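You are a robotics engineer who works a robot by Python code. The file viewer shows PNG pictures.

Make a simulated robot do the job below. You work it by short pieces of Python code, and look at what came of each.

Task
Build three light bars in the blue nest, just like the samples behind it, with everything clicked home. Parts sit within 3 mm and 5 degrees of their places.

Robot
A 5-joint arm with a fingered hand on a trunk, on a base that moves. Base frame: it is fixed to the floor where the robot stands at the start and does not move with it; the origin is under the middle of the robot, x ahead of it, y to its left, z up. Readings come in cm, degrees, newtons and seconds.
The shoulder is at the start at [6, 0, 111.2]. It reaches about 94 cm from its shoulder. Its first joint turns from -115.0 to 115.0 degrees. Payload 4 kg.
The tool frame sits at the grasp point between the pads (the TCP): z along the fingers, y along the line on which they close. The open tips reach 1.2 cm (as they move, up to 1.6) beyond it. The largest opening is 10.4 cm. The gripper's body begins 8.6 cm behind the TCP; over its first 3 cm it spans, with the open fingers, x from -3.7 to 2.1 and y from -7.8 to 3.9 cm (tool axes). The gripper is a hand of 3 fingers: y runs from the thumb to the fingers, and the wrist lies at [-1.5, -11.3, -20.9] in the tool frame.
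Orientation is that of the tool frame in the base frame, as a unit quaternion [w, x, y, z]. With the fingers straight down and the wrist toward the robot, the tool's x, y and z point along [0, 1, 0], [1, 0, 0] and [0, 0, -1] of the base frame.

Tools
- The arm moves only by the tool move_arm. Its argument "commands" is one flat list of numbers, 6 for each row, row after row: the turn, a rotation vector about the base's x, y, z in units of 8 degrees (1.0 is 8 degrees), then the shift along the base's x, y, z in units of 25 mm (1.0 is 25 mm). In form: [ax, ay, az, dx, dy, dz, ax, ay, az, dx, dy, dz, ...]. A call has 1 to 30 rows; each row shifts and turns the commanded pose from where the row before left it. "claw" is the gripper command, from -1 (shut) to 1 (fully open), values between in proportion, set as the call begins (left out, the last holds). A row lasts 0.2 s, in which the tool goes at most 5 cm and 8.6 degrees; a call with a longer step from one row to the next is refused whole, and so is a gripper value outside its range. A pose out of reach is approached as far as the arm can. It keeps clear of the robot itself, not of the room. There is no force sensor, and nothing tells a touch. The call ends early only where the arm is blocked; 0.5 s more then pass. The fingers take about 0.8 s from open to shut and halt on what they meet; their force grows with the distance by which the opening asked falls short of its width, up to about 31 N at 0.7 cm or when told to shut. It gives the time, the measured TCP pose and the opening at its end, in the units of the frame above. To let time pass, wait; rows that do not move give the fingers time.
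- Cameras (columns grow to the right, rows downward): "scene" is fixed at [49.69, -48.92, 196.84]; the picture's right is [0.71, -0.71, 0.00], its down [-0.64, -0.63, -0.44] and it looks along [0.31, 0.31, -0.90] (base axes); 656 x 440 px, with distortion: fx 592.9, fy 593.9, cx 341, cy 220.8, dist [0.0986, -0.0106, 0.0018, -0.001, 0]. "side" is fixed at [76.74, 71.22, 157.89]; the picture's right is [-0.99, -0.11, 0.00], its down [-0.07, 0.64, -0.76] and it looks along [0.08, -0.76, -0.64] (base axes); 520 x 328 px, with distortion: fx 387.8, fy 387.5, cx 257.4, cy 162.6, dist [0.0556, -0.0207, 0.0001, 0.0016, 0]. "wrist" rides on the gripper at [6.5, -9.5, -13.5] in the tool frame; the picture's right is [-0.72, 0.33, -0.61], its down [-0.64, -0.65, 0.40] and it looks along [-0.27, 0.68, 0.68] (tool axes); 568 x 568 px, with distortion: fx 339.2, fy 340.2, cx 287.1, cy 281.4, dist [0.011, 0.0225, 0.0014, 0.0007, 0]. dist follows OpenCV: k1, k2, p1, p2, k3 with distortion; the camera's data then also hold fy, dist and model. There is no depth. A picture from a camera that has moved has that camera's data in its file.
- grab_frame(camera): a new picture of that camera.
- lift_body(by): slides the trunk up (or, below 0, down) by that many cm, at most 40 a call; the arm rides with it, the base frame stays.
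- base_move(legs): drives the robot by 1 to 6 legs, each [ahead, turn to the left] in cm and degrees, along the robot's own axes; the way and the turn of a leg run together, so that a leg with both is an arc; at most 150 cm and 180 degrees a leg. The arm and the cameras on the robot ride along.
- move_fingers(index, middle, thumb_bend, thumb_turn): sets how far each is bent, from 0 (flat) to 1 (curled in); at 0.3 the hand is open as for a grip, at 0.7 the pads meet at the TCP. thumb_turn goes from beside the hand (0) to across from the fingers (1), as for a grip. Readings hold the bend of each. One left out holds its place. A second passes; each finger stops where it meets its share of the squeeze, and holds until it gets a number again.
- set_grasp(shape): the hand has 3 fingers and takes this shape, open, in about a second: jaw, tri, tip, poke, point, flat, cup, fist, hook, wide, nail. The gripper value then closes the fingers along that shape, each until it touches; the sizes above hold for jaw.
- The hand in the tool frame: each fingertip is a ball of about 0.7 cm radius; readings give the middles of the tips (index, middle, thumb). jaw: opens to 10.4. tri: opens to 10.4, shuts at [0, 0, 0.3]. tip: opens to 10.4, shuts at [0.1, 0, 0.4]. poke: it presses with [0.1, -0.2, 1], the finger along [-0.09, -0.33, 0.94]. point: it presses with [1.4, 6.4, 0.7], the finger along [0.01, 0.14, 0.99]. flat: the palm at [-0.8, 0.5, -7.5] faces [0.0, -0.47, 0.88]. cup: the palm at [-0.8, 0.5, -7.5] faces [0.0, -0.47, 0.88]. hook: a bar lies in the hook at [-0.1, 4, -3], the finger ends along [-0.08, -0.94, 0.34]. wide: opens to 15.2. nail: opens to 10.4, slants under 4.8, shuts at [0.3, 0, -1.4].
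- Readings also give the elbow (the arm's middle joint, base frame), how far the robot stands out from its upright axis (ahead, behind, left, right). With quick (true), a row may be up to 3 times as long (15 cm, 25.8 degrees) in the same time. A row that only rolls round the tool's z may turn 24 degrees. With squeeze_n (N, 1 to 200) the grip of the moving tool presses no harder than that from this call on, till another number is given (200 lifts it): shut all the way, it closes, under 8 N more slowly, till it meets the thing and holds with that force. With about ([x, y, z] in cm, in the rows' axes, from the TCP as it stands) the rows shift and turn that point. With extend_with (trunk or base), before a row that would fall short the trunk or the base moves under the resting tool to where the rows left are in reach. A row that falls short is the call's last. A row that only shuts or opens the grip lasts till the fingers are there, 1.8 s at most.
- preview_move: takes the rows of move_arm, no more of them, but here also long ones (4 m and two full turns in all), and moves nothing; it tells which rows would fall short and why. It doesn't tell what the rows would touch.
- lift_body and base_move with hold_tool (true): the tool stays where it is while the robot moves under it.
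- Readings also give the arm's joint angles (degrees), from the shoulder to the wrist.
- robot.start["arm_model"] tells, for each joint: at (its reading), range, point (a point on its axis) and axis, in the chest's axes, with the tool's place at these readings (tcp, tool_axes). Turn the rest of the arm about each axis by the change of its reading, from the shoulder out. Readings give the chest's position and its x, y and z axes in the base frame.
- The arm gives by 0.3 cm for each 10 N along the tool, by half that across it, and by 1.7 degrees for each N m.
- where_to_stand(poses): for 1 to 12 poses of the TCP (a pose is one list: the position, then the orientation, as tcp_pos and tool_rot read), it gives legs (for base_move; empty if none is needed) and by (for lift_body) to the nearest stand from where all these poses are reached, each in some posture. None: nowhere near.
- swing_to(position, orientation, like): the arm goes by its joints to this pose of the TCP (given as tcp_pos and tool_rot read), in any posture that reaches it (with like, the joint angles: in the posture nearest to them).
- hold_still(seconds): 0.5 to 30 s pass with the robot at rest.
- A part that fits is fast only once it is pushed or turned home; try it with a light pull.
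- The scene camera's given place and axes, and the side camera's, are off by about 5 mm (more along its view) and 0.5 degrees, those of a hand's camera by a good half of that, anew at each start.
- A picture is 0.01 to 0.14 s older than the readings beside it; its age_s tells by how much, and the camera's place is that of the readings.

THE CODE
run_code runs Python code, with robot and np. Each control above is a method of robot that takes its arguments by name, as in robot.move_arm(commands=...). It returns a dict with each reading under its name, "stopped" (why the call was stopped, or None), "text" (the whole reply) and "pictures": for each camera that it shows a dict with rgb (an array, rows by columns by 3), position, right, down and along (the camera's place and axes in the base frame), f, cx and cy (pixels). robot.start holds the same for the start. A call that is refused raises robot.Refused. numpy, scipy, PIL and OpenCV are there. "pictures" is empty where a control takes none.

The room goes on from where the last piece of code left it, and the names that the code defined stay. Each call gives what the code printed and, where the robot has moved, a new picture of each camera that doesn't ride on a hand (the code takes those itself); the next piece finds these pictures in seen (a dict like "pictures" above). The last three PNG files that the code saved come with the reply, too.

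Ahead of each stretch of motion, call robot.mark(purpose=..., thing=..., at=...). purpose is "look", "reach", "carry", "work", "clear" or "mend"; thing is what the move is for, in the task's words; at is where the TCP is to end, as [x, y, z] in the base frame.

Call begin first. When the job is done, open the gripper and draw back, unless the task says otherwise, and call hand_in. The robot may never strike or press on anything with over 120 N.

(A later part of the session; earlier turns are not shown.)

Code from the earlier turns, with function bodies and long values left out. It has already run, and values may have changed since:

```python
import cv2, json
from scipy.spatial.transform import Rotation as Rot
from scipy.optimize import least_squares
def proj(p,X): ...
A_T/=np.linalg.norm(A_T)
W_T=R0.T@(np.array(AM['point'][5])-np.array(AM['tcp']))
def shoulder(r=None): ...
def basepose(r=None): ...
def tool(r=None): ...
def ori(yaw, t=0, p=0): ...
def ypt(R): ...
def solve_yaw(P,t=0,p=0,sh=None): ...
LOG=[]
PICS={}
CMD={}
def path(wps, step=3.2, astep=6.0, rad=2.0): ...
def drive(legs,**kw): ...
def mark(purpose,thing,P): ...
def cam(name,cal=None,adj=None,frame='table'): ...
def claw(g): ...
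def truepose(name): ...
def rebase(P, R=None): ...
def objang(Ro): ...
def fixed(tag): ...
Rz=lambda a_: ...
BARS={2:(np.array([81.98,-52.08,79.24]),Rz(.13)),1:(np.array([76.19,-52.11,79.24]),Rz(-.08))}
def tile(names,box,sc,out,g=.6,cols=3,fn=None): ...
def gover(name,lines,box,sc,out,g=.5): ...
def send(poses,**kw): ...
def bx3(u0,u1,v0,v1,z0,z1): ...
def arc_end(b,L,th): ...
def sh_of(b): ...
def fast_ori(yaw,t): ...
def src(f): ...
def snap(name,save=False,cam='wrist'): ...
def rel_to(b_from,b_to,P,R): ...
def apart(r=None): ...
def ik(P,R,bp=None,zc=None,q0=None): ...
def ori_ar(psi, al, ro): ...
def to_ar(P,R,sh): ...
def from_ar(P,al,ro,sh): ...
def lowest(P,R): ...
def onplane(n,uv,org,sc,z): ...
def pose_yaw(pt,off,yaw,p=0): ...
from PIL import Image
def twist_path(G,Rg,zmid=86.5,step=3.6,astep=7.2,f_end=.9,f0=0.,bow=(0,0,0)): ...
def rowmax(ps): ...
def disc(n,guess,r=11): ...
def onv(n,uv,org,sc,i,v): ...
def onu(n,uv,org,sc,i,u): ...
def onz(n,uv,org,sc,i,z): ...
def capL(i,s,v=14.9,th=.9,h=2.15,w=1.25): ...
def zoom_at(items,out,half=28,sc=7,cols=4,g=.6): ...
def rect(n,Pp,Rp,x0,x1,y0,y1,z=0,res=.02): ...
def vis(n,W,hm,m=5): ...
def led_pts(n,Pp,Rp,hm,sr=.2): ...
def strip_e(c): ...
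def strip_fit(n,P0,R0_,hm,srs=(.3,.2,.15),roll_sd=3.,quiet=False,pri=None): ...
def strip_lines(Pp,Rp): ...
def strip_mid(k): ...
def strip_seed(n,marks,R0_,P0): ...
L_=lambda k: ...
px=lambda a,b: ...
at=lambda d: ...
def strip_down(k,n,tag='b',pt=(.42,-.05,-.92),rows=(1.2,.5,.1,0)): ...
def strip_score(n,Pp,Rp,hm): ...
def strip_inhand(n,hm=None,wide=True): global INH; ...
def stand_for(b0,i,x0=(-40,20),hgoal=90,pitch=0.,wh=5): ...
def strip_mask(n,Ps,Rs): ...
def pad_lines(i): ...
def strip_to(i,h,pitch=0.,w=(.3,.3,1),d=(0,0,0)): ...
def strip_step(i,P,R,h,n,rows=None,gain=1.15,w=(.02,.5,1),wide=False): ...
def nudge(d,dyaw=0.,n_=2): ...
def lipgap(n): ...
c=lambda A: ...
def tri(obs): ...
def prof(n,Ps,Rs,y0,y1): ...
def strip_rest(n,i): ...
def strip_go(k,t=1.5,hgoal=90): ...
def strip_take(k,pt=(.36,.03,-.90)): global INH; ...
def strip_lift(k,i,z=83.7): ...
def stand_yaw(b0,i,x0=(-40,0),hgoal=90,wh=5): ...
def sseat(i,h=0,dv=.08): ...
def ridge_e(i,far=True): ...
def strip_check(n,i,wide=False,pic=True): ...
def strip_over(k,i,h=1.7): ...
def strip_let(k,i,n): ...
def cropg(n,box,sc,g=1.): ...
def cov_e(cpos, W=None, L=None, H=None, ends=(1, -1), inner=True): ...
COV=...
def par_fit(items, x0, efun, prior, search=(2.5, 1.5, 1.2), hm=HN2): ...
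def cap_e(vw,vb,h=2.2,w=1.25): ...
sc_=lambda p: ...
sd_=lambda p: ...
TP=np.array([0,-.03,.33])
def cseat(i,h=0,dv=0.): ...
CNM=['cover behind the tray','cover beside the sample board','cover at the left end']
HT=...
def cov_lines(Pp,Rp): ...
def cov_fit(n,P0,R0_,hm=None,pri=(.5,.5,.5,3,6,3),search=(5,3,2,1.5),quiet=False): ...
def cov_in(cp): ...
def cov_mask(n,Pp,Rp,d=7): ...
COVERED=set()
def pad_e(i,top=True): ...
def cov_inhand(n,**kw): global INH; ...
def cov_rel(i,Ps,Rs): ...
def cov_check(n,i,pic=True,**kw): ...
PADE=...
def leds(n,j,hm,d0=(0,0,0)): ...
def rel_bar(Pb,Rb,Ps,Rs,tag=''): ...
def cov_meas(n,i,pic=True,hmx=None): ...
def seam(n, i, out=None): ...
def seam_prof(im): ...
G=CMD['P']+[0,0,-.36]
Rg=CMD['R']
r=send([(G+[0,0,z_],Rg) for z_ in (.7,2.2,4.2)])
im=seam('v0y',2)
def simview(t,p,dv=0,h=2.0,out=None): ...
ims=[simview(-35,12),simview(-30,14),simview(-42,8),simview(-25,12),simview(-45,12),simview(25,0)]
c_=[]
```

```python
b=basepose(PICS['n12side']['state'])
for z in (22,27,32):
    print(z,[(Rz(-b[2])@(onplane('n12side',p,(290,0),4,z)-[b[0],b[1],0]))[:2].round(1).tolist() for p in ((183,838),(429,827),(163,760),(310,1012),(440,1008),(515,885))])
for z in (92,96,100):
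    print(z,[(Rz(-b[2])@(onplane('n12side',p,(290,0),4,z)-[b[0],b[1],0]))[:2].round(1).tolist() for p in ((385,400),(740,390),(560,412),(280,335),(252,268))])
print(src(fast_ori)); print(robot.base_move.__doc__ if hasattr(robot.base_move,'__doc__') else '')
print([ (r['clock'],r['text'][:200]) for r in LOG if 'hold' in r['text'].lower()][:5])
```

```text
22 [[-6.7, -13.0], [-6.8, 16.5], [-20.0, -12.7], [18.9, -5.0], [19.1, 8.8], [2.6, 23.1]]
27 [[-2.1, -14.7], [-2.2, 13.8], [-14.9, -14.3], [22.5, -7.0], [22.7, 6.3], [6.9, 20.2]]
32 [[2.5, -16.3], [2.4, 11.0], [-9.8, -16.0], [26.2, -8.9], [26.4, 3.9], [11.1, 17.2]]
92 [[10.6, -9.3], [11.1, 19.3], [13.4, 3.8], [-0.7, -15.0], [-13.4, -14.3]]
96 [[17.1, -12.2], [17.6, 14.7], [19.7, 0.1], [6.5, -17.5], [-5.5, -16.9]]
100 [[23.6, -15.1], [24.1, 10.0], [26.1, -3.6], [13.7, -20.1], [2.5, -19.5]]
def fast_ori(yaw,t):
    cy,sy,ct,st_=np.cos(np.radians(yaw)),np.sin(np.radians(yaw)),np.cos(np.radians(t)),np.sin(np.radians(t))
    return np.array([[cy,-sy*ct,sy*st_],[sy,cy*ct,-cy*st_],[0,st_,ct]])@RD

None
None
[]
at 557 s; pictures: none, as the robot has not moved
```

```python
def body_terms(b):
    cs=np.array([[-4,15.5],[-4,-15.5],[-21,15.5],[-21,-15.5]])@Rz(b[2])[:2,:2].T+b[:2]
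    return [max(0,cs[:,0].max()-58.5)*2,max(0,b[0]-51)*2,max(0,37-np.hypot(b[0]-70,b[1]-4))*2]
def arm_terms(b,G,Rg,wmax=65,jmax=100):
    s_=sh_of(b); w=G+Rg@W_T-s_; a_=Rg@A_T; wr=np.hypot(w[0],w[1]); j1=(b[2]-np.degrees(np.arctan2(w[1],w[0]))+180)%360-180
    return [(w[0]*a_[1]-w[1]*a_[0])/wr*300,max(0,wr-wmax)*3,max(0,34-wr)*3,max(0,abs(j1)-jmax)*3],wr,j1
def cpose(Pc,yaw,t,p,h=1.4):
    Rg=ori(yaw,t,p); return Pc+[0,0,h]-Rg@TP,Rg
def plan_cov(b0,stops,x0,p=11,tw=8):
    nt=max(s[2] for s in stops)+1
    def f(x,full=False):
        b=b0; res=[]; out=[]
        for k_,(Pc,yw,it) in enumerate(stops):
            L,h=x[nt+2*k_:nt+2*k_+2]
            for fr in (.25,.5,.75,1): res+=body_terms(arc_end(b,L*fr,h*fr))
            b=arc_end(b,L,h); a_,wr,j1=arm_terms(b,*cpose(Pc,yw,x[it],p)); res+=a_+[L/40,h/50,x[it]/tw]; out.append((round(L,1),round(h,1),b.round(1).tolist(),round(x[it],1),round(wr,1),round(j1)))
        return out if full else np.array(res)
    o=least_squares(f,x0); print('cost',o.cost.round(2)); out=f(o.x,True)
    for l in out: print('  ',[float(a) if not isinstance(a,list) else a for a in l])
    return o.x
stops=[(COV[1][0],84.2,0),(cseat(1),0,0),(COV[2][0],91.3,1),(cseat(0),0,1)]
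for tw in (20,8,4): x=plan_cov(basepose(),stops,[-30,-32,15,-130,-55,-60,50,60,-50,-60],tw=tw)
x=plan_cov(basepose(),stops,[-30,-32,15,-10,45,-30,-50,30,50,-30],tw=8)
```

```text
cost 13.43
   [24.6, -146.7, [47.8, -55.7, -56.5], -30.6, 61.9, -94.0]
   [-61.4, -38.6, [33.0, 2.7, -95.1], -30.6, 53.1, -49.0]
   [52.3, 50.8, [50.6, -44.7, -44.3], -32.1, 65.0, -88.0]
   [-47.1, -47.7, [33.5, -2.2, -92.0], -32.1, 44.5, -44.0]
cost 38.78
   [25.4, -143.7, [48.5, -55.0, -53.5], -30.6, 60.6, -91.0]
   [-61.4, -43.2, [33.0, 3.0, -96.7], -30.6, 53.4, -50.0]
   [53.7, 54.4, [51.2, -45.4, -42.2], -31.3, 65.1, -87.0]
   [-46.9, -50.5, [33.8, -3.5, -92.7], -31.3, 43.7, -46.0]
cost 127.16
   [25.7, -142.8, [48.7, -54.7, -52.5], -30.5, 60.2, -90.0]
   [-61.0, -44.4, [33.0, 2.7, -96.9], -30.5, 53.3, -51.0]
   [54.3, 55.9, [51.7, -46.0, -41.1], -30.4, 65.2, -86.0]
   [-46.2, -51.4, [34.1, -5.0, -92.5], -30.4, 42.6, -46.0]
cost 436.34
   [11.5, 30.2, [27.2, -50.1, 120.4], -81.4, 67.9, 100.0]
   [73.8, -82.5, [39.9, 16.3, 37.9], -81.4, 55.2, 101.0]
   [-63.0, 90.6, [33.2, -39.9, 128.5], -82.6, 68.2, 101.0]
   [52.1, -91.0, [38.9, 6.5, 37.5], -82.6, 44.2, 101.0]
at 557 s; pictures: none, as the robot has not moved
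```

```python
x=plan_cov(basepose(),stops,[-30,-32,15,-130,-55,-60,50,60,-50,-60],tw=20); PLAN=x
Gp,Rp_=cpose(COV[1][0],84.2,x[0],11)
mark('reach',CNM[1],Gp)
ps=path([([90,-42,87],-10,0),([100,-28,87],-24,11)],step=4.4,astep=7.5,rad=8); print(len(ps),rowmax(ps),ypt(ps[-1][1]),ik(*ps[-1]))
r=send(ps,claw=claw(3.9))
r=drive([(x[2],x[3])],hold_tool=True); print(r['text'][:400]); print(r['joint angles'])
```

```text
cost 13.43
   [24.6, -146.7, [47.8, -55.7, -56.5], -30.6, 61.9, -94.0]
   [-61.4, -38.6, [33.0, 2.7, -95.1], -30.6, 53.1, -49.0]
   [52.3, 50.8, [50.6, -44.7, -44.3], -32.1, 65.0, -88.0]
   [-47.1, -47.7, [33.5, -2.2, -92.0], -32.1, 44.5, -44.0]
11 (np.float64(6.75), np.float64(3.04)) [ 62.14 -24.    11.  ] (array([ 67.93,  62.93,  57.7 ,  24.57, -45.45]), np.float64(0.00010207916491444333))
t=560.0 P=[100.21 -28.19  86.78] ypt=[ 62.  -24.2  10.7] err=[ 0.21 -0.19 -0.22] gap=3.81 base=[ 30.21 -61.06  90.25] zc=111.08 stop=None
t=562.2 P=[100.07 -28.24  86.9 ] ypt=[ 61.8 -24.6  10.9] err=[0. 0. 0.] gap=3.81 base=[ 30.4  -59.66  81.4 ] zc=111.26 stop=None
clock: 562.2
tcp_pos: [103.34, -11.52, 86.9]
tool_rot: [0.194, 0.179, 0.956, -0.126]
finger_gap: 3.81
shape: tip
bend: [0.55, 0.93, 0.55, 1.0]
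fingertips: [[0.01, 2.61, 0.43], [-0.89, -0.38, -4.75], [0.01, -2.75, 0.33]]
joint angles: [59.9, 60.0, 0.0, 64.1, 0.0, 20.6, -45.9]
elbow: [66.21, -31.66, 124.9]
trunk travel left (down, up): [-62.5, 36.5]
robot x, y, heading: [39.9, -53.88, 90.8]
stands o
[59.9, 60.0, 0.0, 64.1, 0.0, 20.6, -45.9]
at 562 s; pictures: scene, side
```

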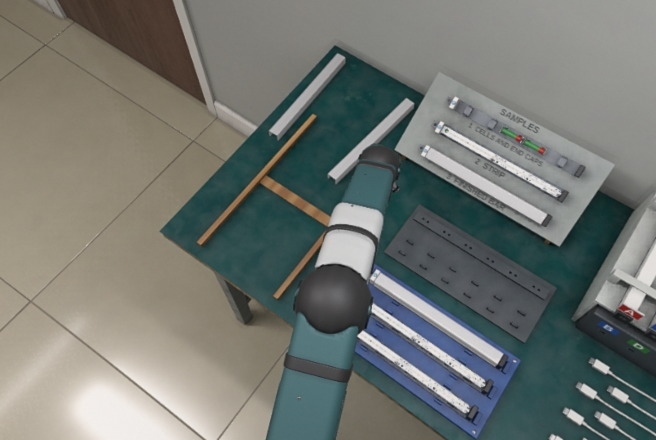

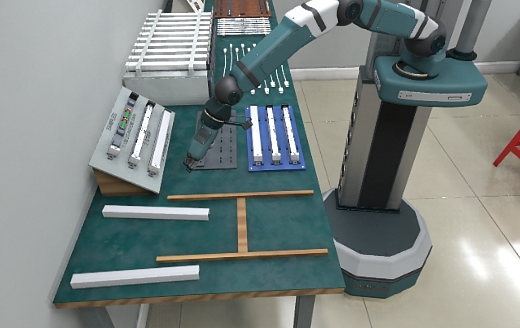

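```python
print(r['text'])
```

```text
clock: 562.2
tcp_pos: [103.34, -11.52, 86.9]
tool_rot: [0.194, 0.179, 0.956, -0.126]
finger_gap: 3.81
shape: tip
bend: [0.55, 0.93, 0.55, 1.0]
fingertips: [[0.01, 2.61, 0.43], [-0.89, -0.38, -4.75], [0.01, -2.75, 0.33]]
joint angles: [59.9, 60.0, 0.0, 64.1, 0.0, 20.6, -45.9]
elbow: [66.21, -31.66, 124.9]
trunk travel left (down, up): [-62.5, 36.5]
robot x, y, heading: [39.9, -53.88, 90.8]
stands out: [48.1, 28.6, 32.6, 67.1]
chest position: [39.74, -53.89, 111.26]
chest axes: [[-0.014, 0.9999, 0.0001], [-0.9999, -0.014, 0.0001], [0.0001, -0.0001, 1.0]]
cut short: leg 1
at 562 s; pictures: none, as the robot has not moved
```

```python
x=plan_cov(basepose(),stops,[-30,-32,25,-135,-55,-60,50,60,-50,-60],tw=20); PLAN=x
sh=shoulder(); psi,al,ro=to_ar(CMD['P'],CMD['R'],sh); w=CMD['P']+CMD['R']@W_T; print(psi,al,ro,w)
Rg=ori_ar(psi,0,ro); G=w-Rg@W_T; G[2]=86.5; print(G,Rg@A_T,ik(G,Rg),lowest(G,Rg))
ps=[(CMD['P']+(G-CMD['P'])*k,from_ar(CMD['P']+(G-CMD['P'])*k,al*(1-k),ro,sh)) for k in (.12,.32,.53,.74,.91,1)]; print(rowmax(ps))
mark('reach',CNM[1],cpose(COV[1][0],84.2,x[0],11)[0])
r=send(ps); print(tool()[1]@A_T)
r=drive([(x[2],x[3])],hold_tool=True); print(r['text'][-120:]); print(r['joint angles'])
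```

```text
cost 12.89
   [23.0, -137.8, [47.9, -55.8, -56.4], -30.5, 61.9, -94.0]
   [-61.4, -38.7, [33.0, 2.6, -95.1], -30.5, 53.1, -49.0]
   [52.2, 50.9, [50.6, -44.8, -44.2], -32.1, 65.0, -88.0]
   [-47.1, -47.8, [33.5, -2.3, -92.0], -32.1, 44.5, -45.0]
21.510565049443308 35.2755110355671 -46.06038907063226 [ 89.55 -30.76 108.16]
[ 86.81 -33.45  86.5 ] [ 0. -0. -1.] (array([ 59.89,  58.02,  64.71,  57.27, -46.06]), np.float64(2.048541095097247e-05)) 84.06246463321243
(np.float64(7.41), np.float64(2.99))
t=563.9 P=[ 86.77 -33.44  86.51] ypt=[67.6 -0.1 37. ] err=[-0.04  0.01  0.01] gap=3.81 base=[ 30.4  -59.64  81.43] zc=111.26 stop=None
[ 0. -0. -1.]
t=583.2 P=[ 86.57 -32.51  86.43] ypt=[68.4 -0.1 37. ] err=[0. 0. 0.] gap=3.81 base=[ 47.94 -55.54 -55.19] zc=111.16 stop=None
6.96, 111.16]
chest axes: [[0.6972, -0.7168, 0.0002], [0.7168, 0.6972, -0.0003], [0.0001, 0.0003, 1.0]]
cut short: leg 1
[-94.2, 38.2, 0.0, 103.8, 0.0, 38.0, -29.4]
at 583 s; pictures: scene, side
```

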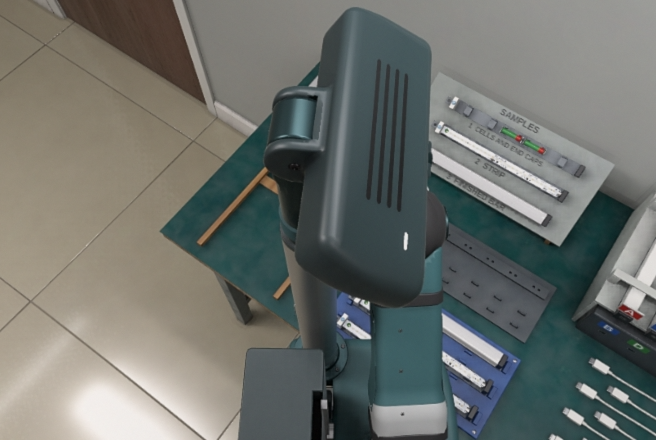

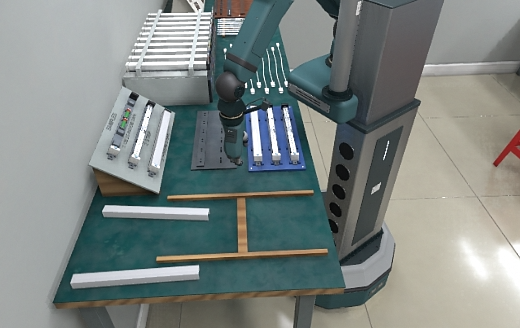

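```python
G,Rg=pose_yaw(COV[1][0]+[0,0,1.4+2.5],TP,84.2,11); print(G,ypt(Rg),ik(G,Rg))
ps=twist_path(G,Rg,zmid=85.6,step=4.0,astep=7.2,f_end=.9); print(len(ps),rowmax(ps),[round(lowest(*p),1) for p in ps])
r=send(ps); snap('v1a'); fixed('n13')
Pc1,Rc1=cov_fit('v1a',*COV[1],pri=(.7,.7,.1,.3,.3,2),search=(8,5,3,2,1.5)); cp=Rc1.T@(cam('v1a')['position']-Pc1); print(cp)
gover('v1a',[Pc1+np.array(l)@Rc1.T for l in cov_e(cp,H=2.18,W=2.52)+cov_in(cp)],(0,0,568,568),2,'a.png',g=.9)
```

```text
[110.85 -16.59  82.12] [ 84.2  -30.66  11.  ] (array([-93.12,  64.01,  66.59,  10.03, -53.52]), np.float64(0.0001803628244804571))
9 (np.float64(7.15), np.float64(3.97)) [np.float64(84.2), np.float64(84.6), np.float64(84.2), np.float64(83.9), np.float64(83.6), np.float64(83.2), np.float64(82.6), np.float64(81.3), np.float64(80.7)]
t=585.5 P=[111.02 -16.54  82.13] ypt=[ 84.1 -30.6  11.1] err=[0.17 0.05 0.01] gap=3.81 base=[ 47.96 -55.55 -55.17] zc=111.17 stop=None
v1a cover [110.84 -16.72  77.92] [84.09  0.18  1.29]
[-6.78 13.24 13.78]
at 585 s; pictures: scene, side, a.png
```

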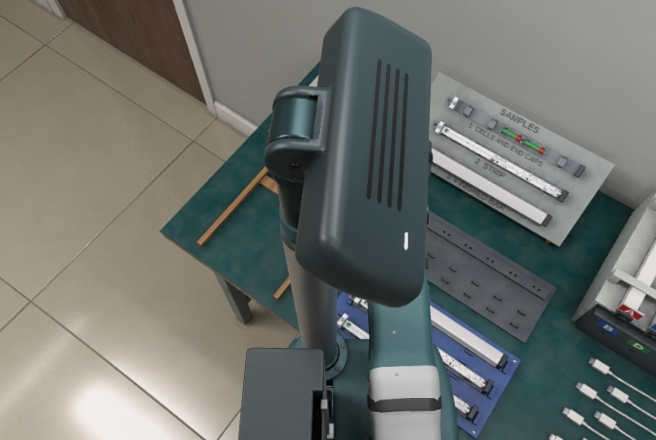

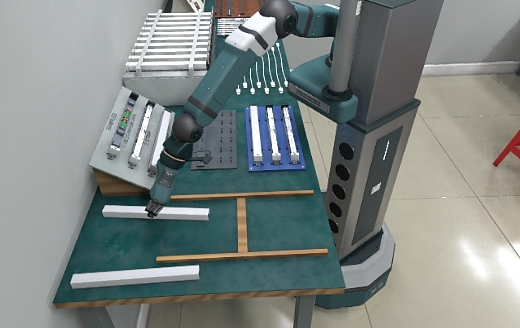

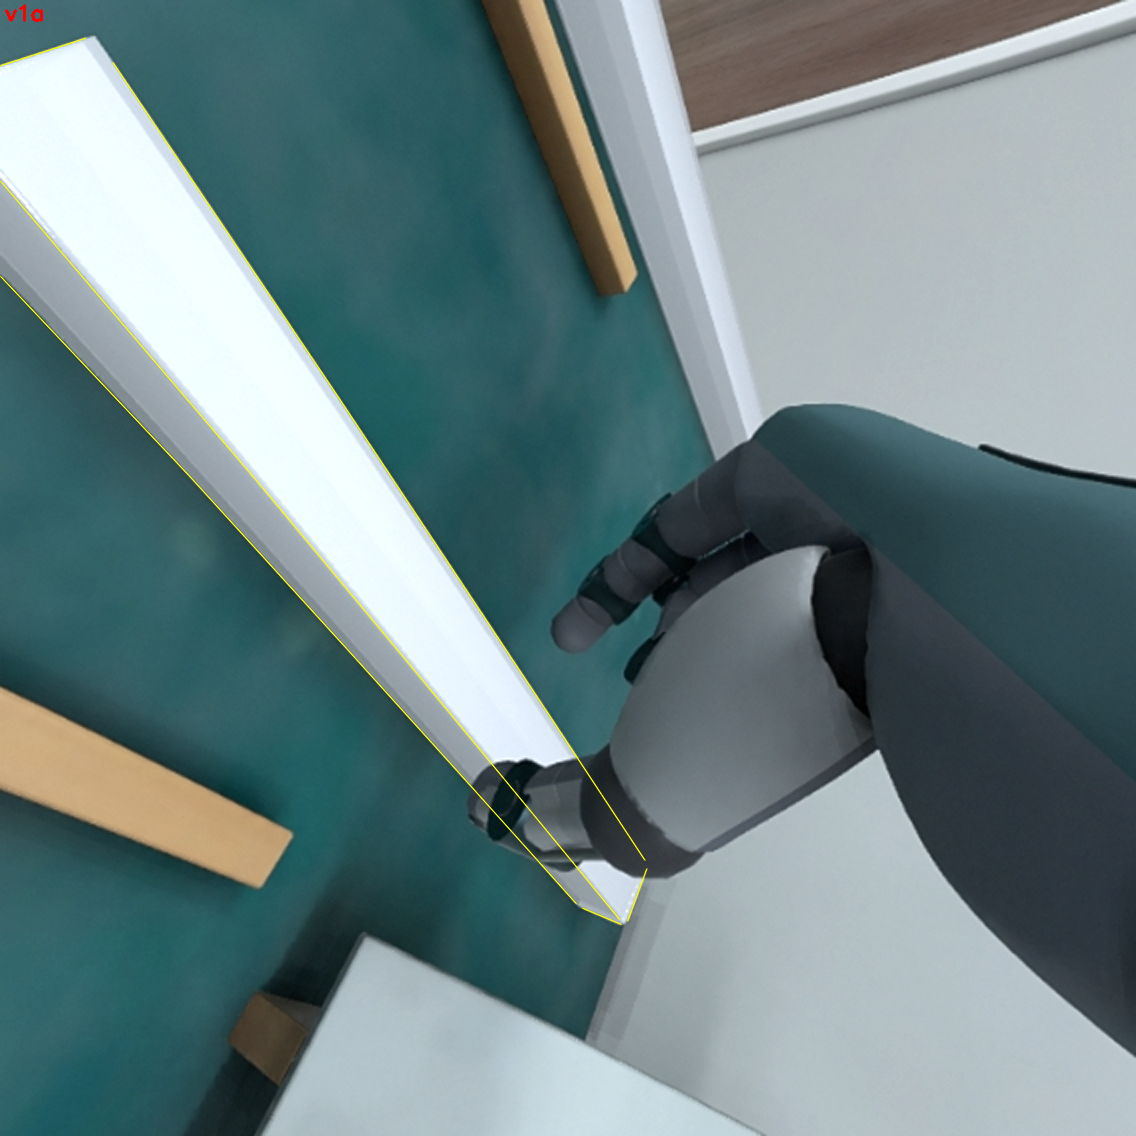

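```python
P,R=tool(); rebase(P,R); Pc1=np.array([110.84,-16.72,77.95]); Rc1=Rz(84.12)
G,Rg=pose_yaw(Pc1+[0,0,1.36],TP,84.12,11); print(G,ypt(Rg))
r=send([(CMD['P']+(G-CMD['P'])*k,Rg) for k in (.3,.62,.87,1)],claw=claw(3.5)); snap('v1b')
Pp,Rp=cov_fit('v1b',Pc1,Rc1,pri=(.7,.7,.1,.3,.3,2)); P,R=tool(); print('balls',((P+np.array(r['fingertips'])@R.T-Pp)@Rp).round(2).tolist())
Image.fromarray(cropg('v1b',(0,0,568,568),2)).save('a.png')
```

```text
[110.69 -16.61  79.58] [ 84.12 -30.48  11.  ]
t=586.6 P=[110.4  -16.41  79.5 ] ypt=[ 84.2 -30.7  11. ] err=[-0.29  0.2  -0.08] gap=3.51 base=[ 47.94 -55.56 -55.17] zc=111.17 stop=None
v1b cover [110.6  -16.69  77.84] [84.1   0.07  1.29]
balls [[2.58, -0.29, 0.92], [0.65, 1.88, 6.2], [-2.35, 0.29, 1.69]]
at 587 s; pictures: scene, side, a.png
```

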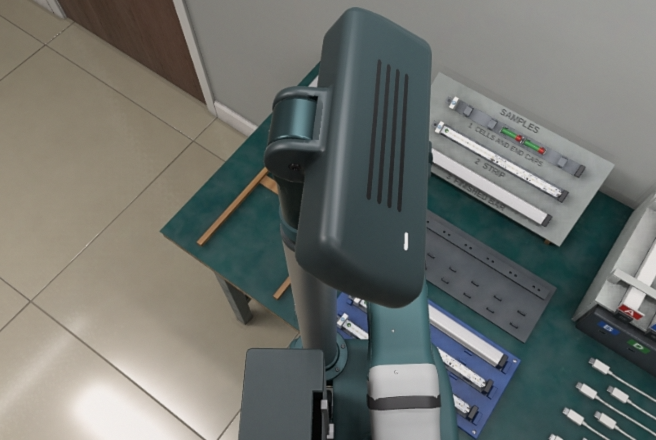

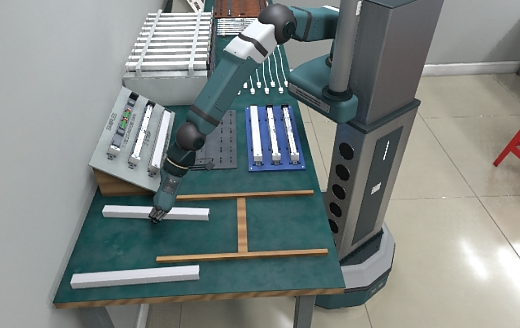

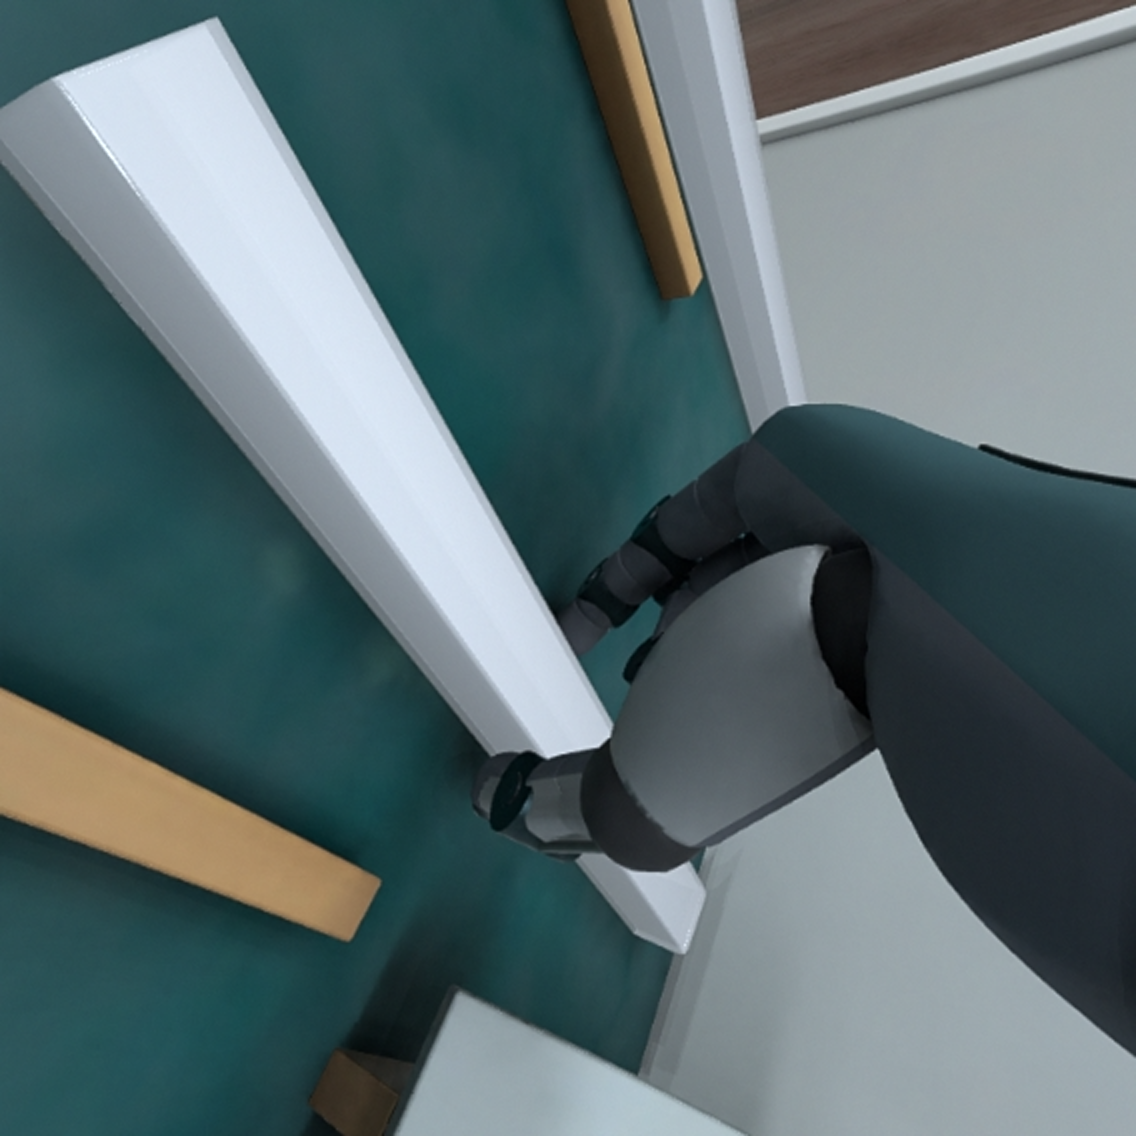

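```python
r=send([(CMD['P']+[0,-.06,0],CMD['R'])]*2,claw=-1,squeeze_n=10); snap('v1g'); P,R=tool(); Pp,Rp=cov_fit('v1g',Pp,Rp); INH=(R.T@(Pp-P),R.T@Rp); print('balls',((P+np.array(r['fingertips'])@R.T-Pp)@Rp).round(2).tolist(),apart())
if 3.3<apart()<4.1:
    mark('carry',CNM[1],cseat(1)+[0,0,1.6]); P0=CMD['P']; e0=ypt(CMD['R'])
    ps=[(P0+[0,0,.5],CMD['R'])]+[(p_,ori(solve_yaw(p_,e0[1],e0[2]),e0[1],e0[2])) for p_ in (P0+[-.3,-.1,1.6],P0+[-1.5,-.9,3.4],P0+[-3.6,-2.6,5.0],P0+[-5,-3.7,5.6])]; print(rowmax(ps))
    r=send(ps); snap('v1h'); Pp,Rp=cov_inhand('v1h'); Image.fromarray(cropg('v1h',(0,0,568,568),2)).save('a.png')
```

```text
t=587.9 P=[110.53 -16.5   79.53] ypt=[ 84.4 -30.5  11.1] err=[-0.16  0.17 -0.05] gap=2.37 base=[ 47.95 -55.55 -55.17] zc=111.16 stop=None
v1g cover [110.68 -16.8   77.98] [84.14  0.19  3.01]
balls [[1.74, -0.14, 1.08], [0.49, 1.87, 6.37], [-1.87, 0.2, 1.56]] 3.6500000000000004
(np.float64(0.09), np.float64(3.14))
t=590.0 P=[105.69 -20.49  85.02] ypt=[ 84.2 -30.5  11.1] err=[ 0.   -0.12 -0.16] gap=2.4 base=[ 47.96 -55.55 -55.17] zc=111.16 stop=None
v1h cover [106.   -20.74  83.46] [85.32  0.34  5.44]
  in tool [0.57 0.07 1.54] rel [ 7.77 30.03 -8.  ] apart 3.66
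at 590 s; pictures: scene, side, a.png
```

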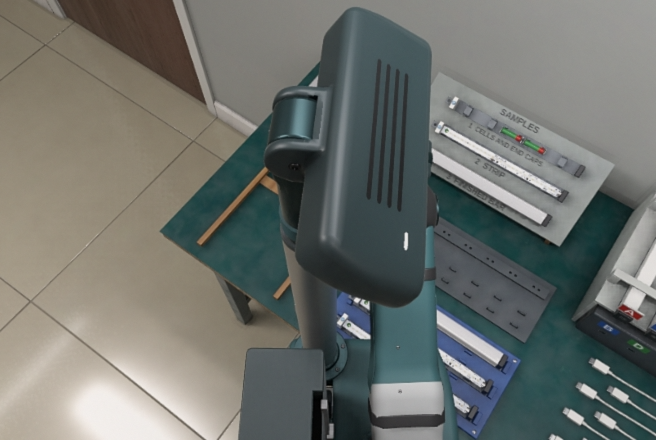

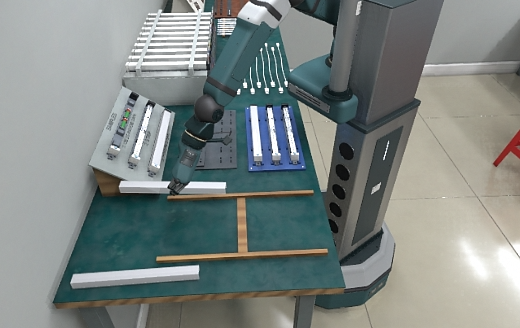

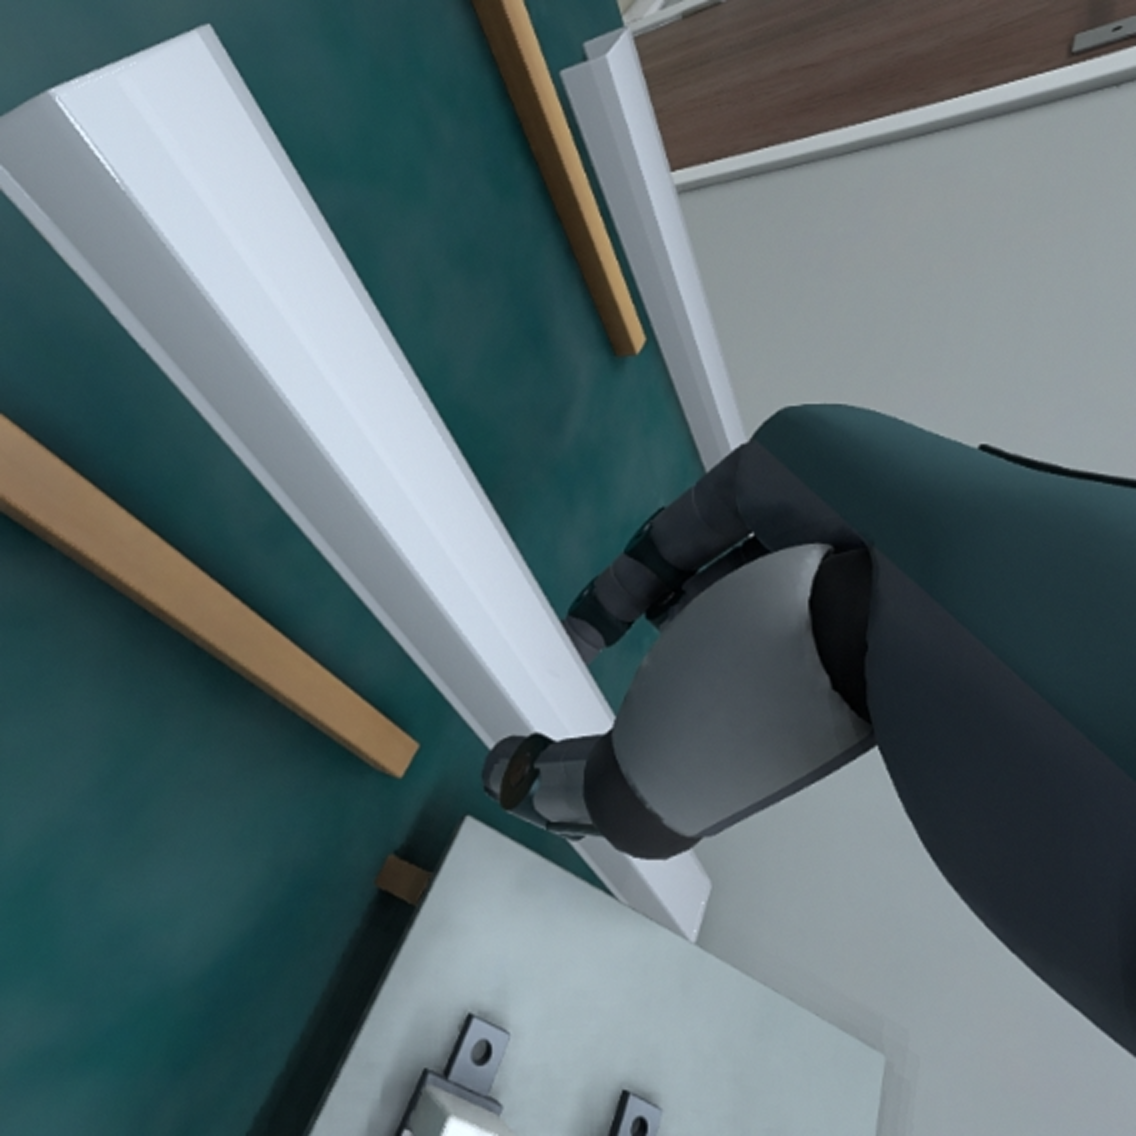

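```python
e0=ypt(CMD['R']); P0=CMD['P']; mark('carry',CNM[1],cseat(1)+[0,0,1.6])
ps=[(p_,ori(solve_yaw(p_,e0[1],e0[2]),e0[1],e0[2])) for p_ in (P0+[-.4,1.0,0],P0+[-1.8,3.2,.1],P0+[-3.4,4.6,.2])]; print(rowmax(ps))
r=send(ps); snap('v1i'); Pp,Rp=cov_inhand('v1i'); Image.fromarray(cropg('v1i',(0,0,568,568),2)).save('a.png')
def sweep(b0,leg,Pp,Rp,n_=12):
    for k in np.linspace(0,1,n_+1):
        Pq,Rq=rel_to(b0,arc_end(b0,leg[0]*k,leg[1]*k),Pp,Rp); C=Pq+np.array([[x,y,0] for x in (-1.3,1.3) for y in np.linspace(-14.4,14.4,13)])@Rq.T
        d=np.hypot(np.maximum(110.8-C[:,0],0),np.maximum(C[:,1]+23,0)); print('  %.2f'%k,Pq.round(1),objang(Rq)[0].round(0),'board %.1f'%d.min(),'umax %.1f'%C[:,0].max())
def stand_cov(b0,i,x0,hgoal=-93):
    Rg=BARS[i][1]@Rot.from_euler('y',ROLL0,degrees=True).as_matrix()@INH[1].T; G=cseat(i)-Rg@INH[0]
    def f(x):
        b=arc_end(b0,*x); res=[]
        for fr in (.25,.5,.75,1): res+=body_terms(arc_end(b0,x[0]*fr,x[1]*fr))
        return res+arm_terms(b,G,Rg)[0]+[(b[2]-hgoal)/8]
    o=least_squares(f,x0); b=arc_end(b0,*o.x); print('leg',o.x,'to',b,'cost',o.cost,'tool',ypt(Rg),arm_terms(b,G,Rg)[1:]); return o.x
ROLL0=1.3
leg=stand_cov(basepose(),1,(-60,-38)); sweep(basepose(),leg,Pp,Rp)
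```

```text
(np.float64(2.18), np.float64(2.61))
t=591.1 P=[102.39 -15.83  85.33] ypt=[ 89.4 -30.6  11.4] err=[ 0.1  -0.05 -0.05] gap=2.26 base=[ 47.96 -55.55 -55.17] zc=111.16 stop=None
v1i cover [102.74 -15.89  83.31] [86.77 -1.66  5.55]
  in tool [0.77 0.38 1.84] rel [ 3.27 28.9  -5.81] apart 3.74
leg [-48.18 -37.83] to [ 34.99 -10.05 -93.  ] cost 8.114574804055783e-29 tool [  0.22 -29.06   6.32] (np.float64(41.83151420018996), np.float64(-53.90329810676279))
  0.00 [102.7 -15.9  83.3] 87.0 board 5.0 umax 117.2
  0.08 [102.6 -15.6  83.3] 84.0 board 4.5 umax 117.1
  0.17 [102.6 -15.3  83.3] 80.0 board 4.0 umax 117.0
  0.25 [102.5 -15.   83.3] 77.0 board 3.6 umax 116.8
  0.33 [102.4 -14.7  83.3] 74.0 board 3.1 umax 116.6
  0.42 [102.4 -14.4  83.3] 71.0 board 2.7 umax 116.4
  0.50 [102.4 -14.1  83.3] 68.0 board 2.3 umax 116.2
  0.58 [102.4 -13.8  83.3] 65.0 board 1.9 umax 115.9
  0.67 [102.4 -13.5  83.3] 62.0 board 1.5 umax 115.6
  0.75 [102.4 -13.2  83.3] 58.0 board 1.1 umax 115.3
  0.83 [102.4 -12.9  83.3] 55.0 board 0.8 umax 115.0
  0.92 [102.5 -12.6  83.3] 52.0 board 0.5 umax 114.7
  1.00 [102.6 -12.3  83.3] 49.0 board 0.2 umax 114.3
at 591 s; pictures: scene, side, a.png
```

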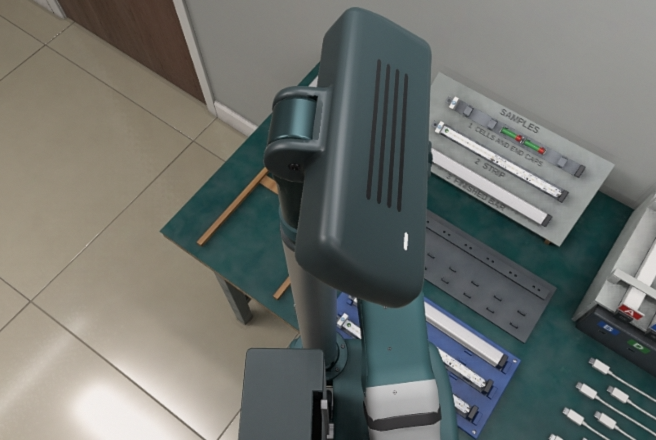

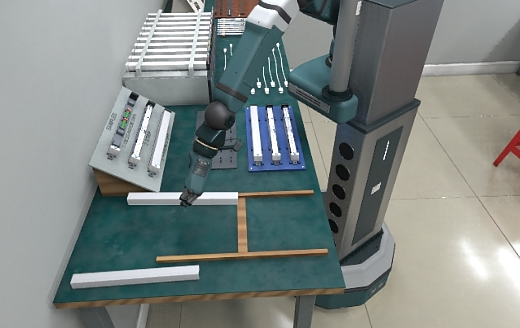

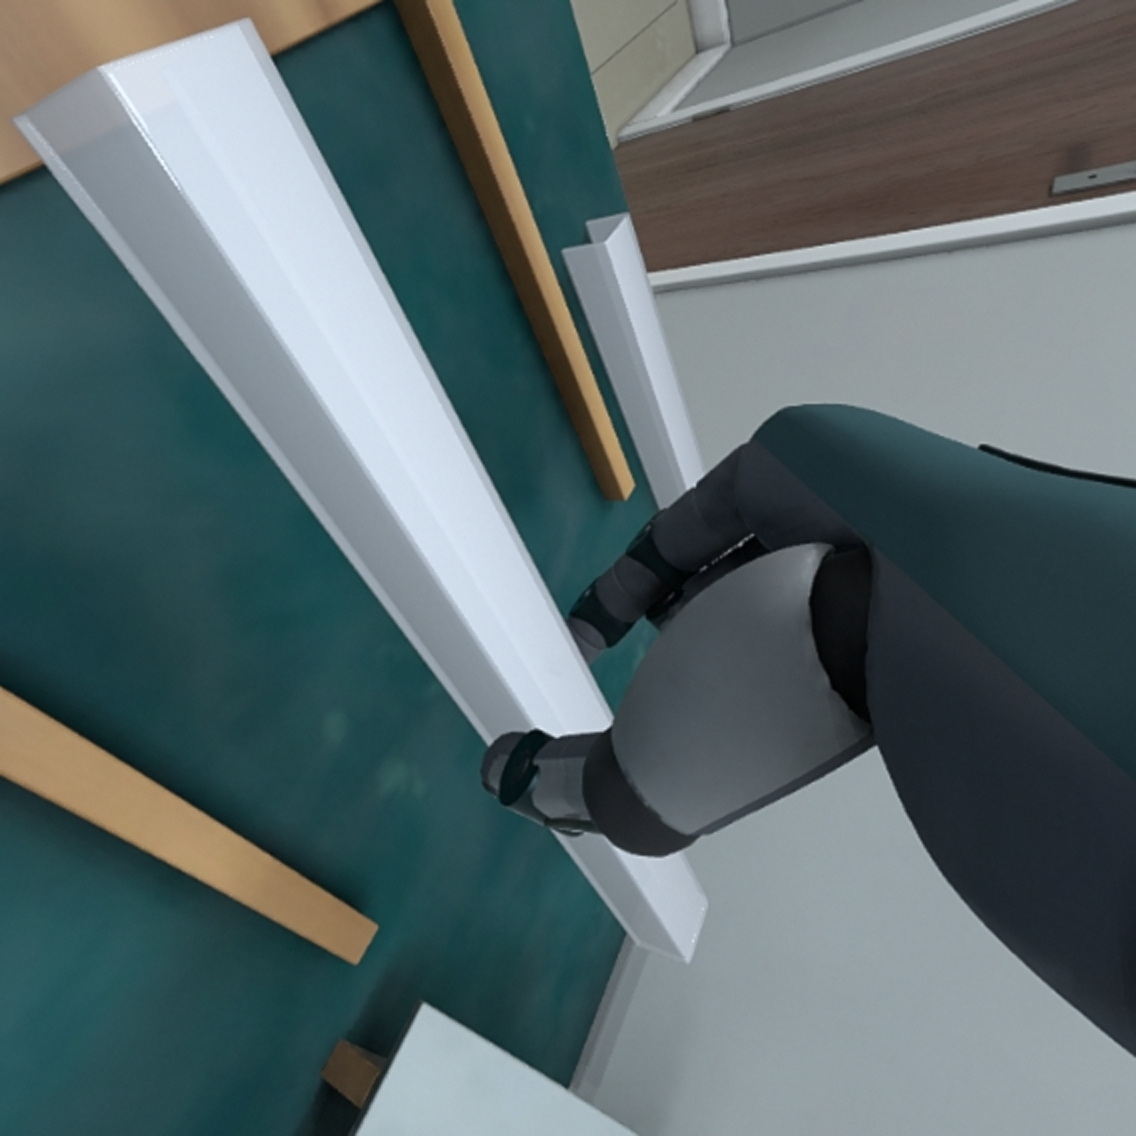

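```python
def balls(n,Pp,Rp):
    P,R=truepose(n); f=np.array(PICS[n]['state']['fingertips']); print('   balls',((P+f@R.T-Pp)@Rp)[[0,2]].round(2).tolist(),f.tolist())
snap('v1j')
for n in ('v1b','v1g','v1h','v1i','v1j'):
    P,R=truepose(n); Pq,Rq=cov_fit(n,P+R@INH[0],R@INH[1],search=(14,10,6,3,2,1.5)) if n in('v1i','v1j') else cov_fit(n,*{'v1b':(np.array([110.6,-16.69,77.84]),Rc1),'v1g':(np.array([110.68,-16.8,77.98]),Rc1),'v1h':(np.array([106,-20.74,83.46]),Rz(85.3))}[n]); balls(n,Pq,Rq)
cp=Rq.T@(cam(n)['position']-Pq); gover(n,[Pq+np.array(l)@Rq.T for l in cov_e(cp,H=2.18,W=2.52)+cov_in(cp)],(0,0,400,500),3,'a.png',g=.9)
tile(['v1g','v1h','v1i'],(220,240,380,500),3,'b.png',g=.6,cols=3)
```

```text
v1b cover [110.62 -16.69  77.84] [84.11  0.08  1.29]
   balls [[2.54, -0.4, 0.97], [-2.39, 0.17, 1.74]] [[-0.04, 2.48, 0.48], [-0.89, -0.38, -4.75], [0.01, -2.54, 0.38]]
v1g cover [110.69 -16.8   77.98] [84.15  0.19  3.01]
   balls [[1.69, -0.16, 1.07], [-1.92, 0.17, 1.54]] [[0.0, 1.61, 0.34], [-1.0, -0.42, -4.99], [-0.04, -2.04, 0.3]]
v1h cover [106.01 -20.71  83.47] [85.41  0.38  3.53]
   balls [[1.67, 0.02, 1.12], [-1.95, 0.35, 1.58]] [[0.09, 1.62, 0.31], [-0.84, -0.32, -5.79], [-0.04, -2.04, 0.3]]
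v1i cover [102.75 -16.06  83.68] [87.55 -0.12  4.69]
   balls [[1.66, 0.02, 1.14], [-2.05, 0.26, 1.59]] [[0.03, 1.7, 0.4], [-0.84, -0.32, -5.79], [-0.04, -2.04, 0.3]]
v1j cover [102.75 -16.06  83.68] [87.55 -0.12  4.7 ]
   balls [[1.66, 0.02, 1.14], [-2.05, 0.26, 1.59]] [[0.03, 1.7, 0.4], [-0.84, -0.32, -5.79], [-0.04, -2.04, 0.3]]
at 591 s; pictures: a.png, b.png
```

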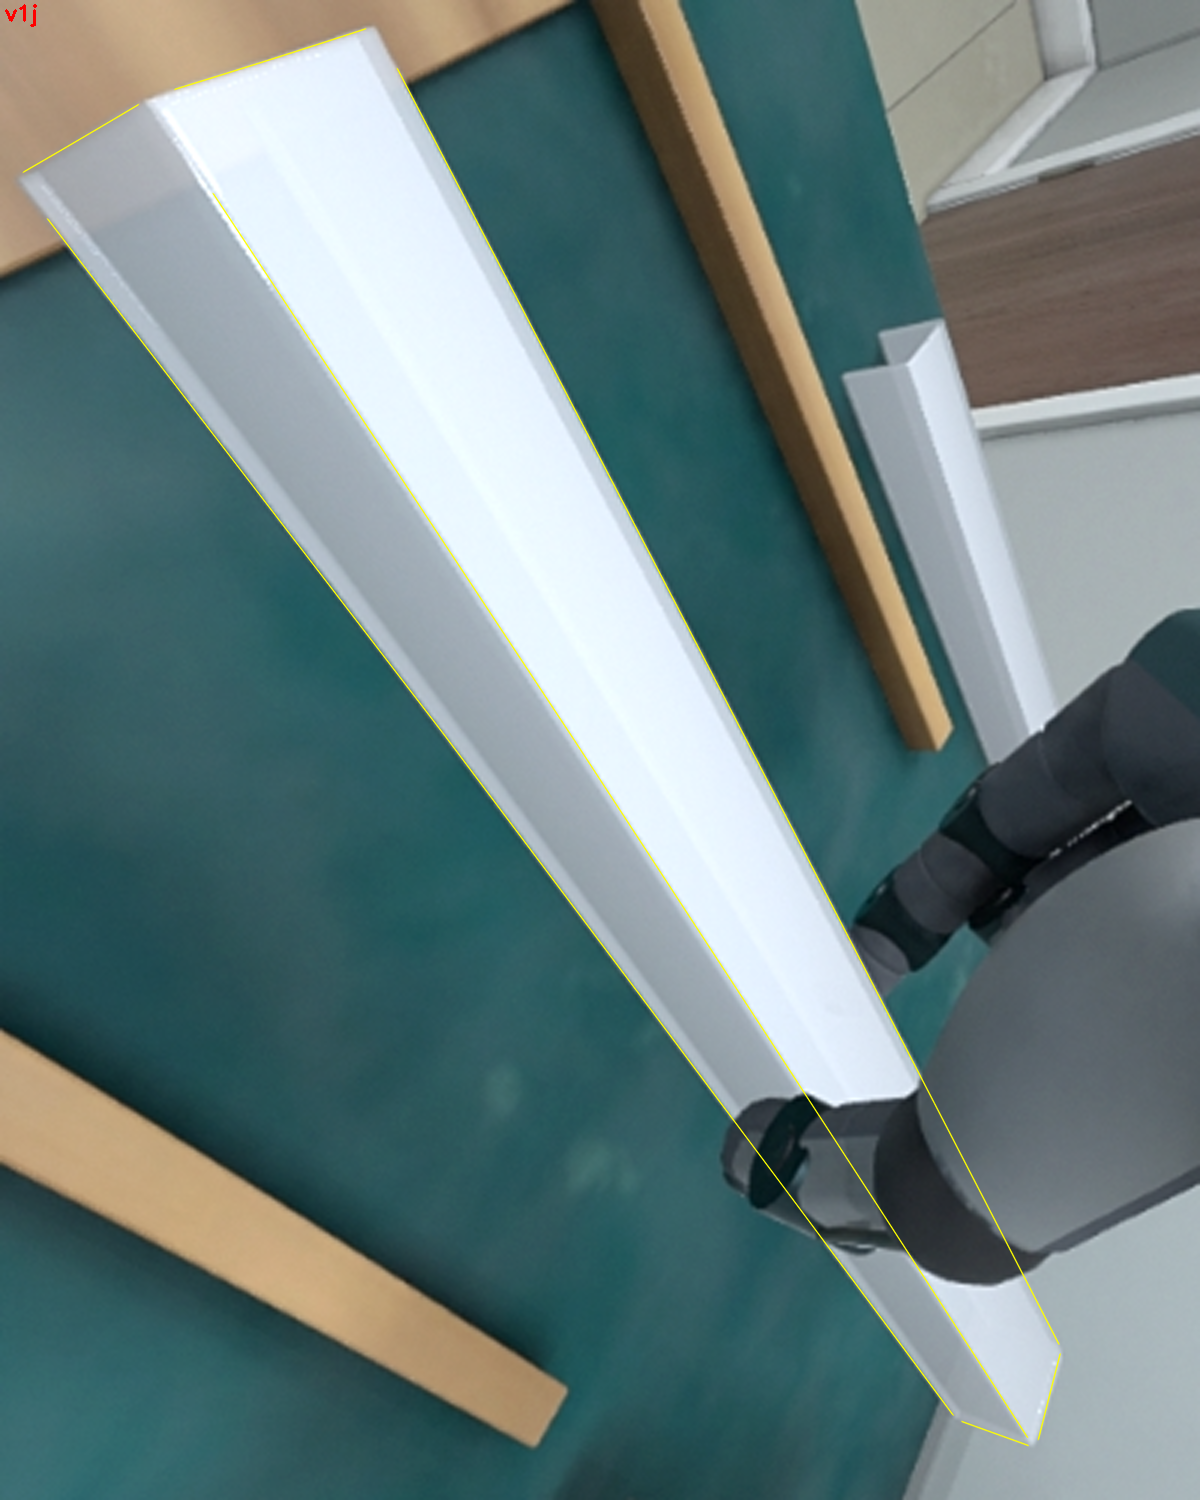

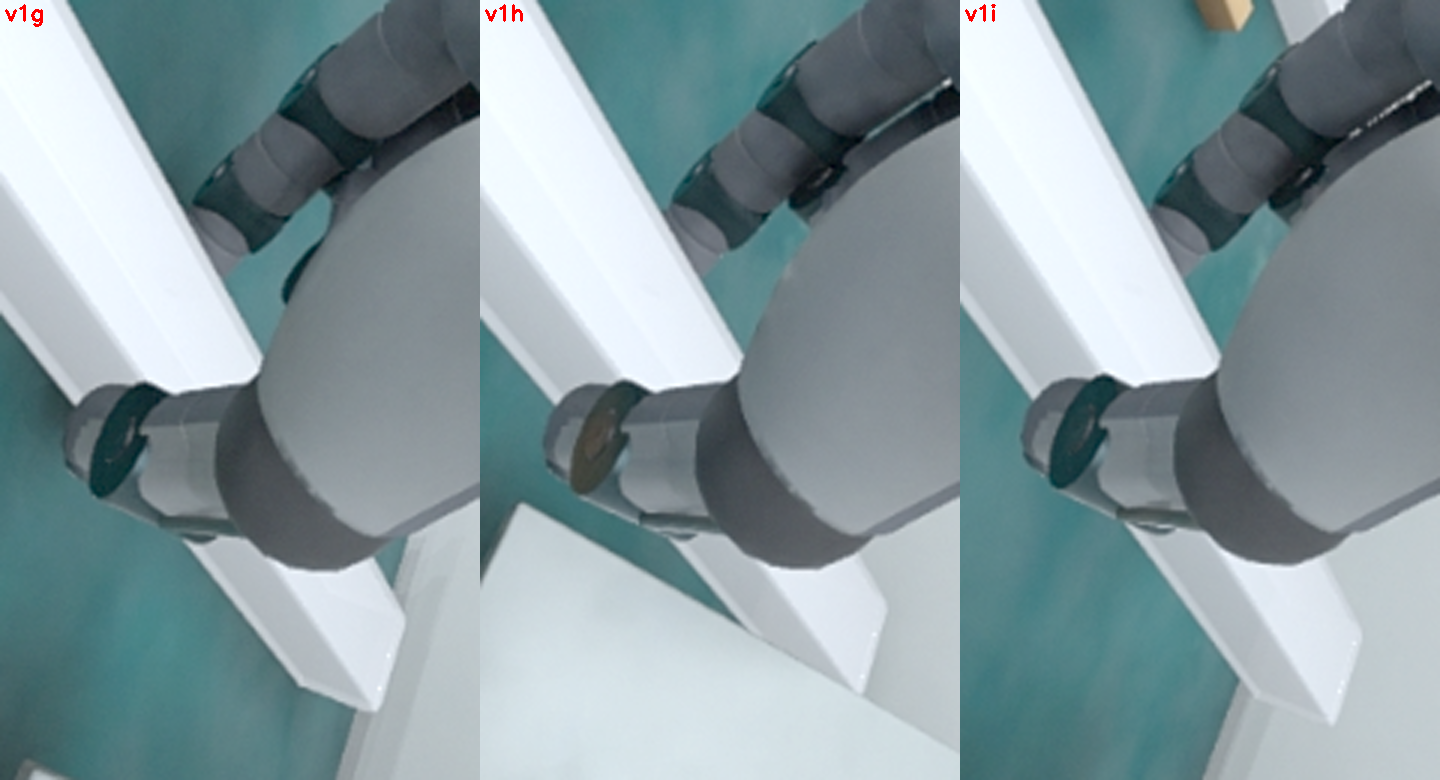

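```python
P,R=truepose('v1j'); INH=(R.T@(Pq-P),R.T@Rq)
e0=ypt(CMD['R']); P0=CMD['P']; G=np.array([92.5,-24.5,85.4])
ps=path([(G,e0[1],e0[2])],step=3.4); print(len(ps),rowmax(ps),ypt(ps[-1][1]))
leg=stand_cov(basepose(),1,(-60,-38)); sweep(basepose(),leg,ps[-1][0]+ps[-1][1]@INH[0],ps[-1][1]@INH[1],6)
r=send(ps); r=drive([leg]); print(r['text'][-60:]); snap('v1k'); Pp,Rp=cov_inhand('v1k',search=(10,6,3,2,1.5)); balls('v1k',Pp,Rp); Image.fromarray(cropg('v1k',(0,0,568,568),2)).save('a.png')
```

```text
5 (np.float64(0.08), np.float64(3.28)) [ 89.35 -30.48  11.  ]
leg [-53.97 -37.83] to [ 33.43  -4.59 -93.  ] cost 6.537201053515775e-29 tool [ -0.16 -30.55   7.31] (np.float64(46.60586237023979), np.float64(-51.111606214400155))
  0.00 [ 92.8 -24.7  83.8] 88.0 board 3.6 umax 107.2
  0.17 [ 91.2 -22.1  83.8] 81.0 board 5.2 umax 105.6
  0.33 [ 89.9 -19.4  83.8] 75.0 board 6.8 umax 104.1
  0.50 [ 88.9 -16.6  83.8] 69.0 board 8.4 umax 102.8
  0.67 [ 88.2 -13.7  83.8] 62.0 board 10.0 umax 101.6
  0.83 [ 87.8 -10.7  83.8] 56.0 board 11.6 umax 100.5
  1.00 [87.8 -7.7 83.8] 50.0 board 13.2 umax 99.6
t=592.5 P=[ 92.31 -24.54  85.2 ] ypt=[ 89.5 -30.7  10.9] err=[-0.19 -0.04 -0.2 ] gap=2.25 base=[ 47.94 -55.55 -55.17] zc=111.16 stop=None
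t=595.6 P=[87.9  -8.26 85.27] ypt=[ 51.4 -30.6  11. ] err=[0. 0. 0.] gap=2.3 base=[ 33.8   -5.3  -93.29] zc=111.24 stop=None
-0.0004], [0.9943, 0.1064, -0.0004], [0.0004, -0.0003, 1.0]]
v1k cover [88.15 -8.63 83.66] [49.98  0.39  3.58]
  in tool [0.55 0.14 1.57] rel [ 5.06 30.71 -8.39] apart 3.75
   balls [[1.68, 0.03, 1.11], [-2.02, 0.36, 1.6]] [[0.03, 1.7, 0.4], [-0.84, -0.32, -5.79], [0.01, -2.05, 0.28]]
at 596 s; pictures: scene, side, a.png
```

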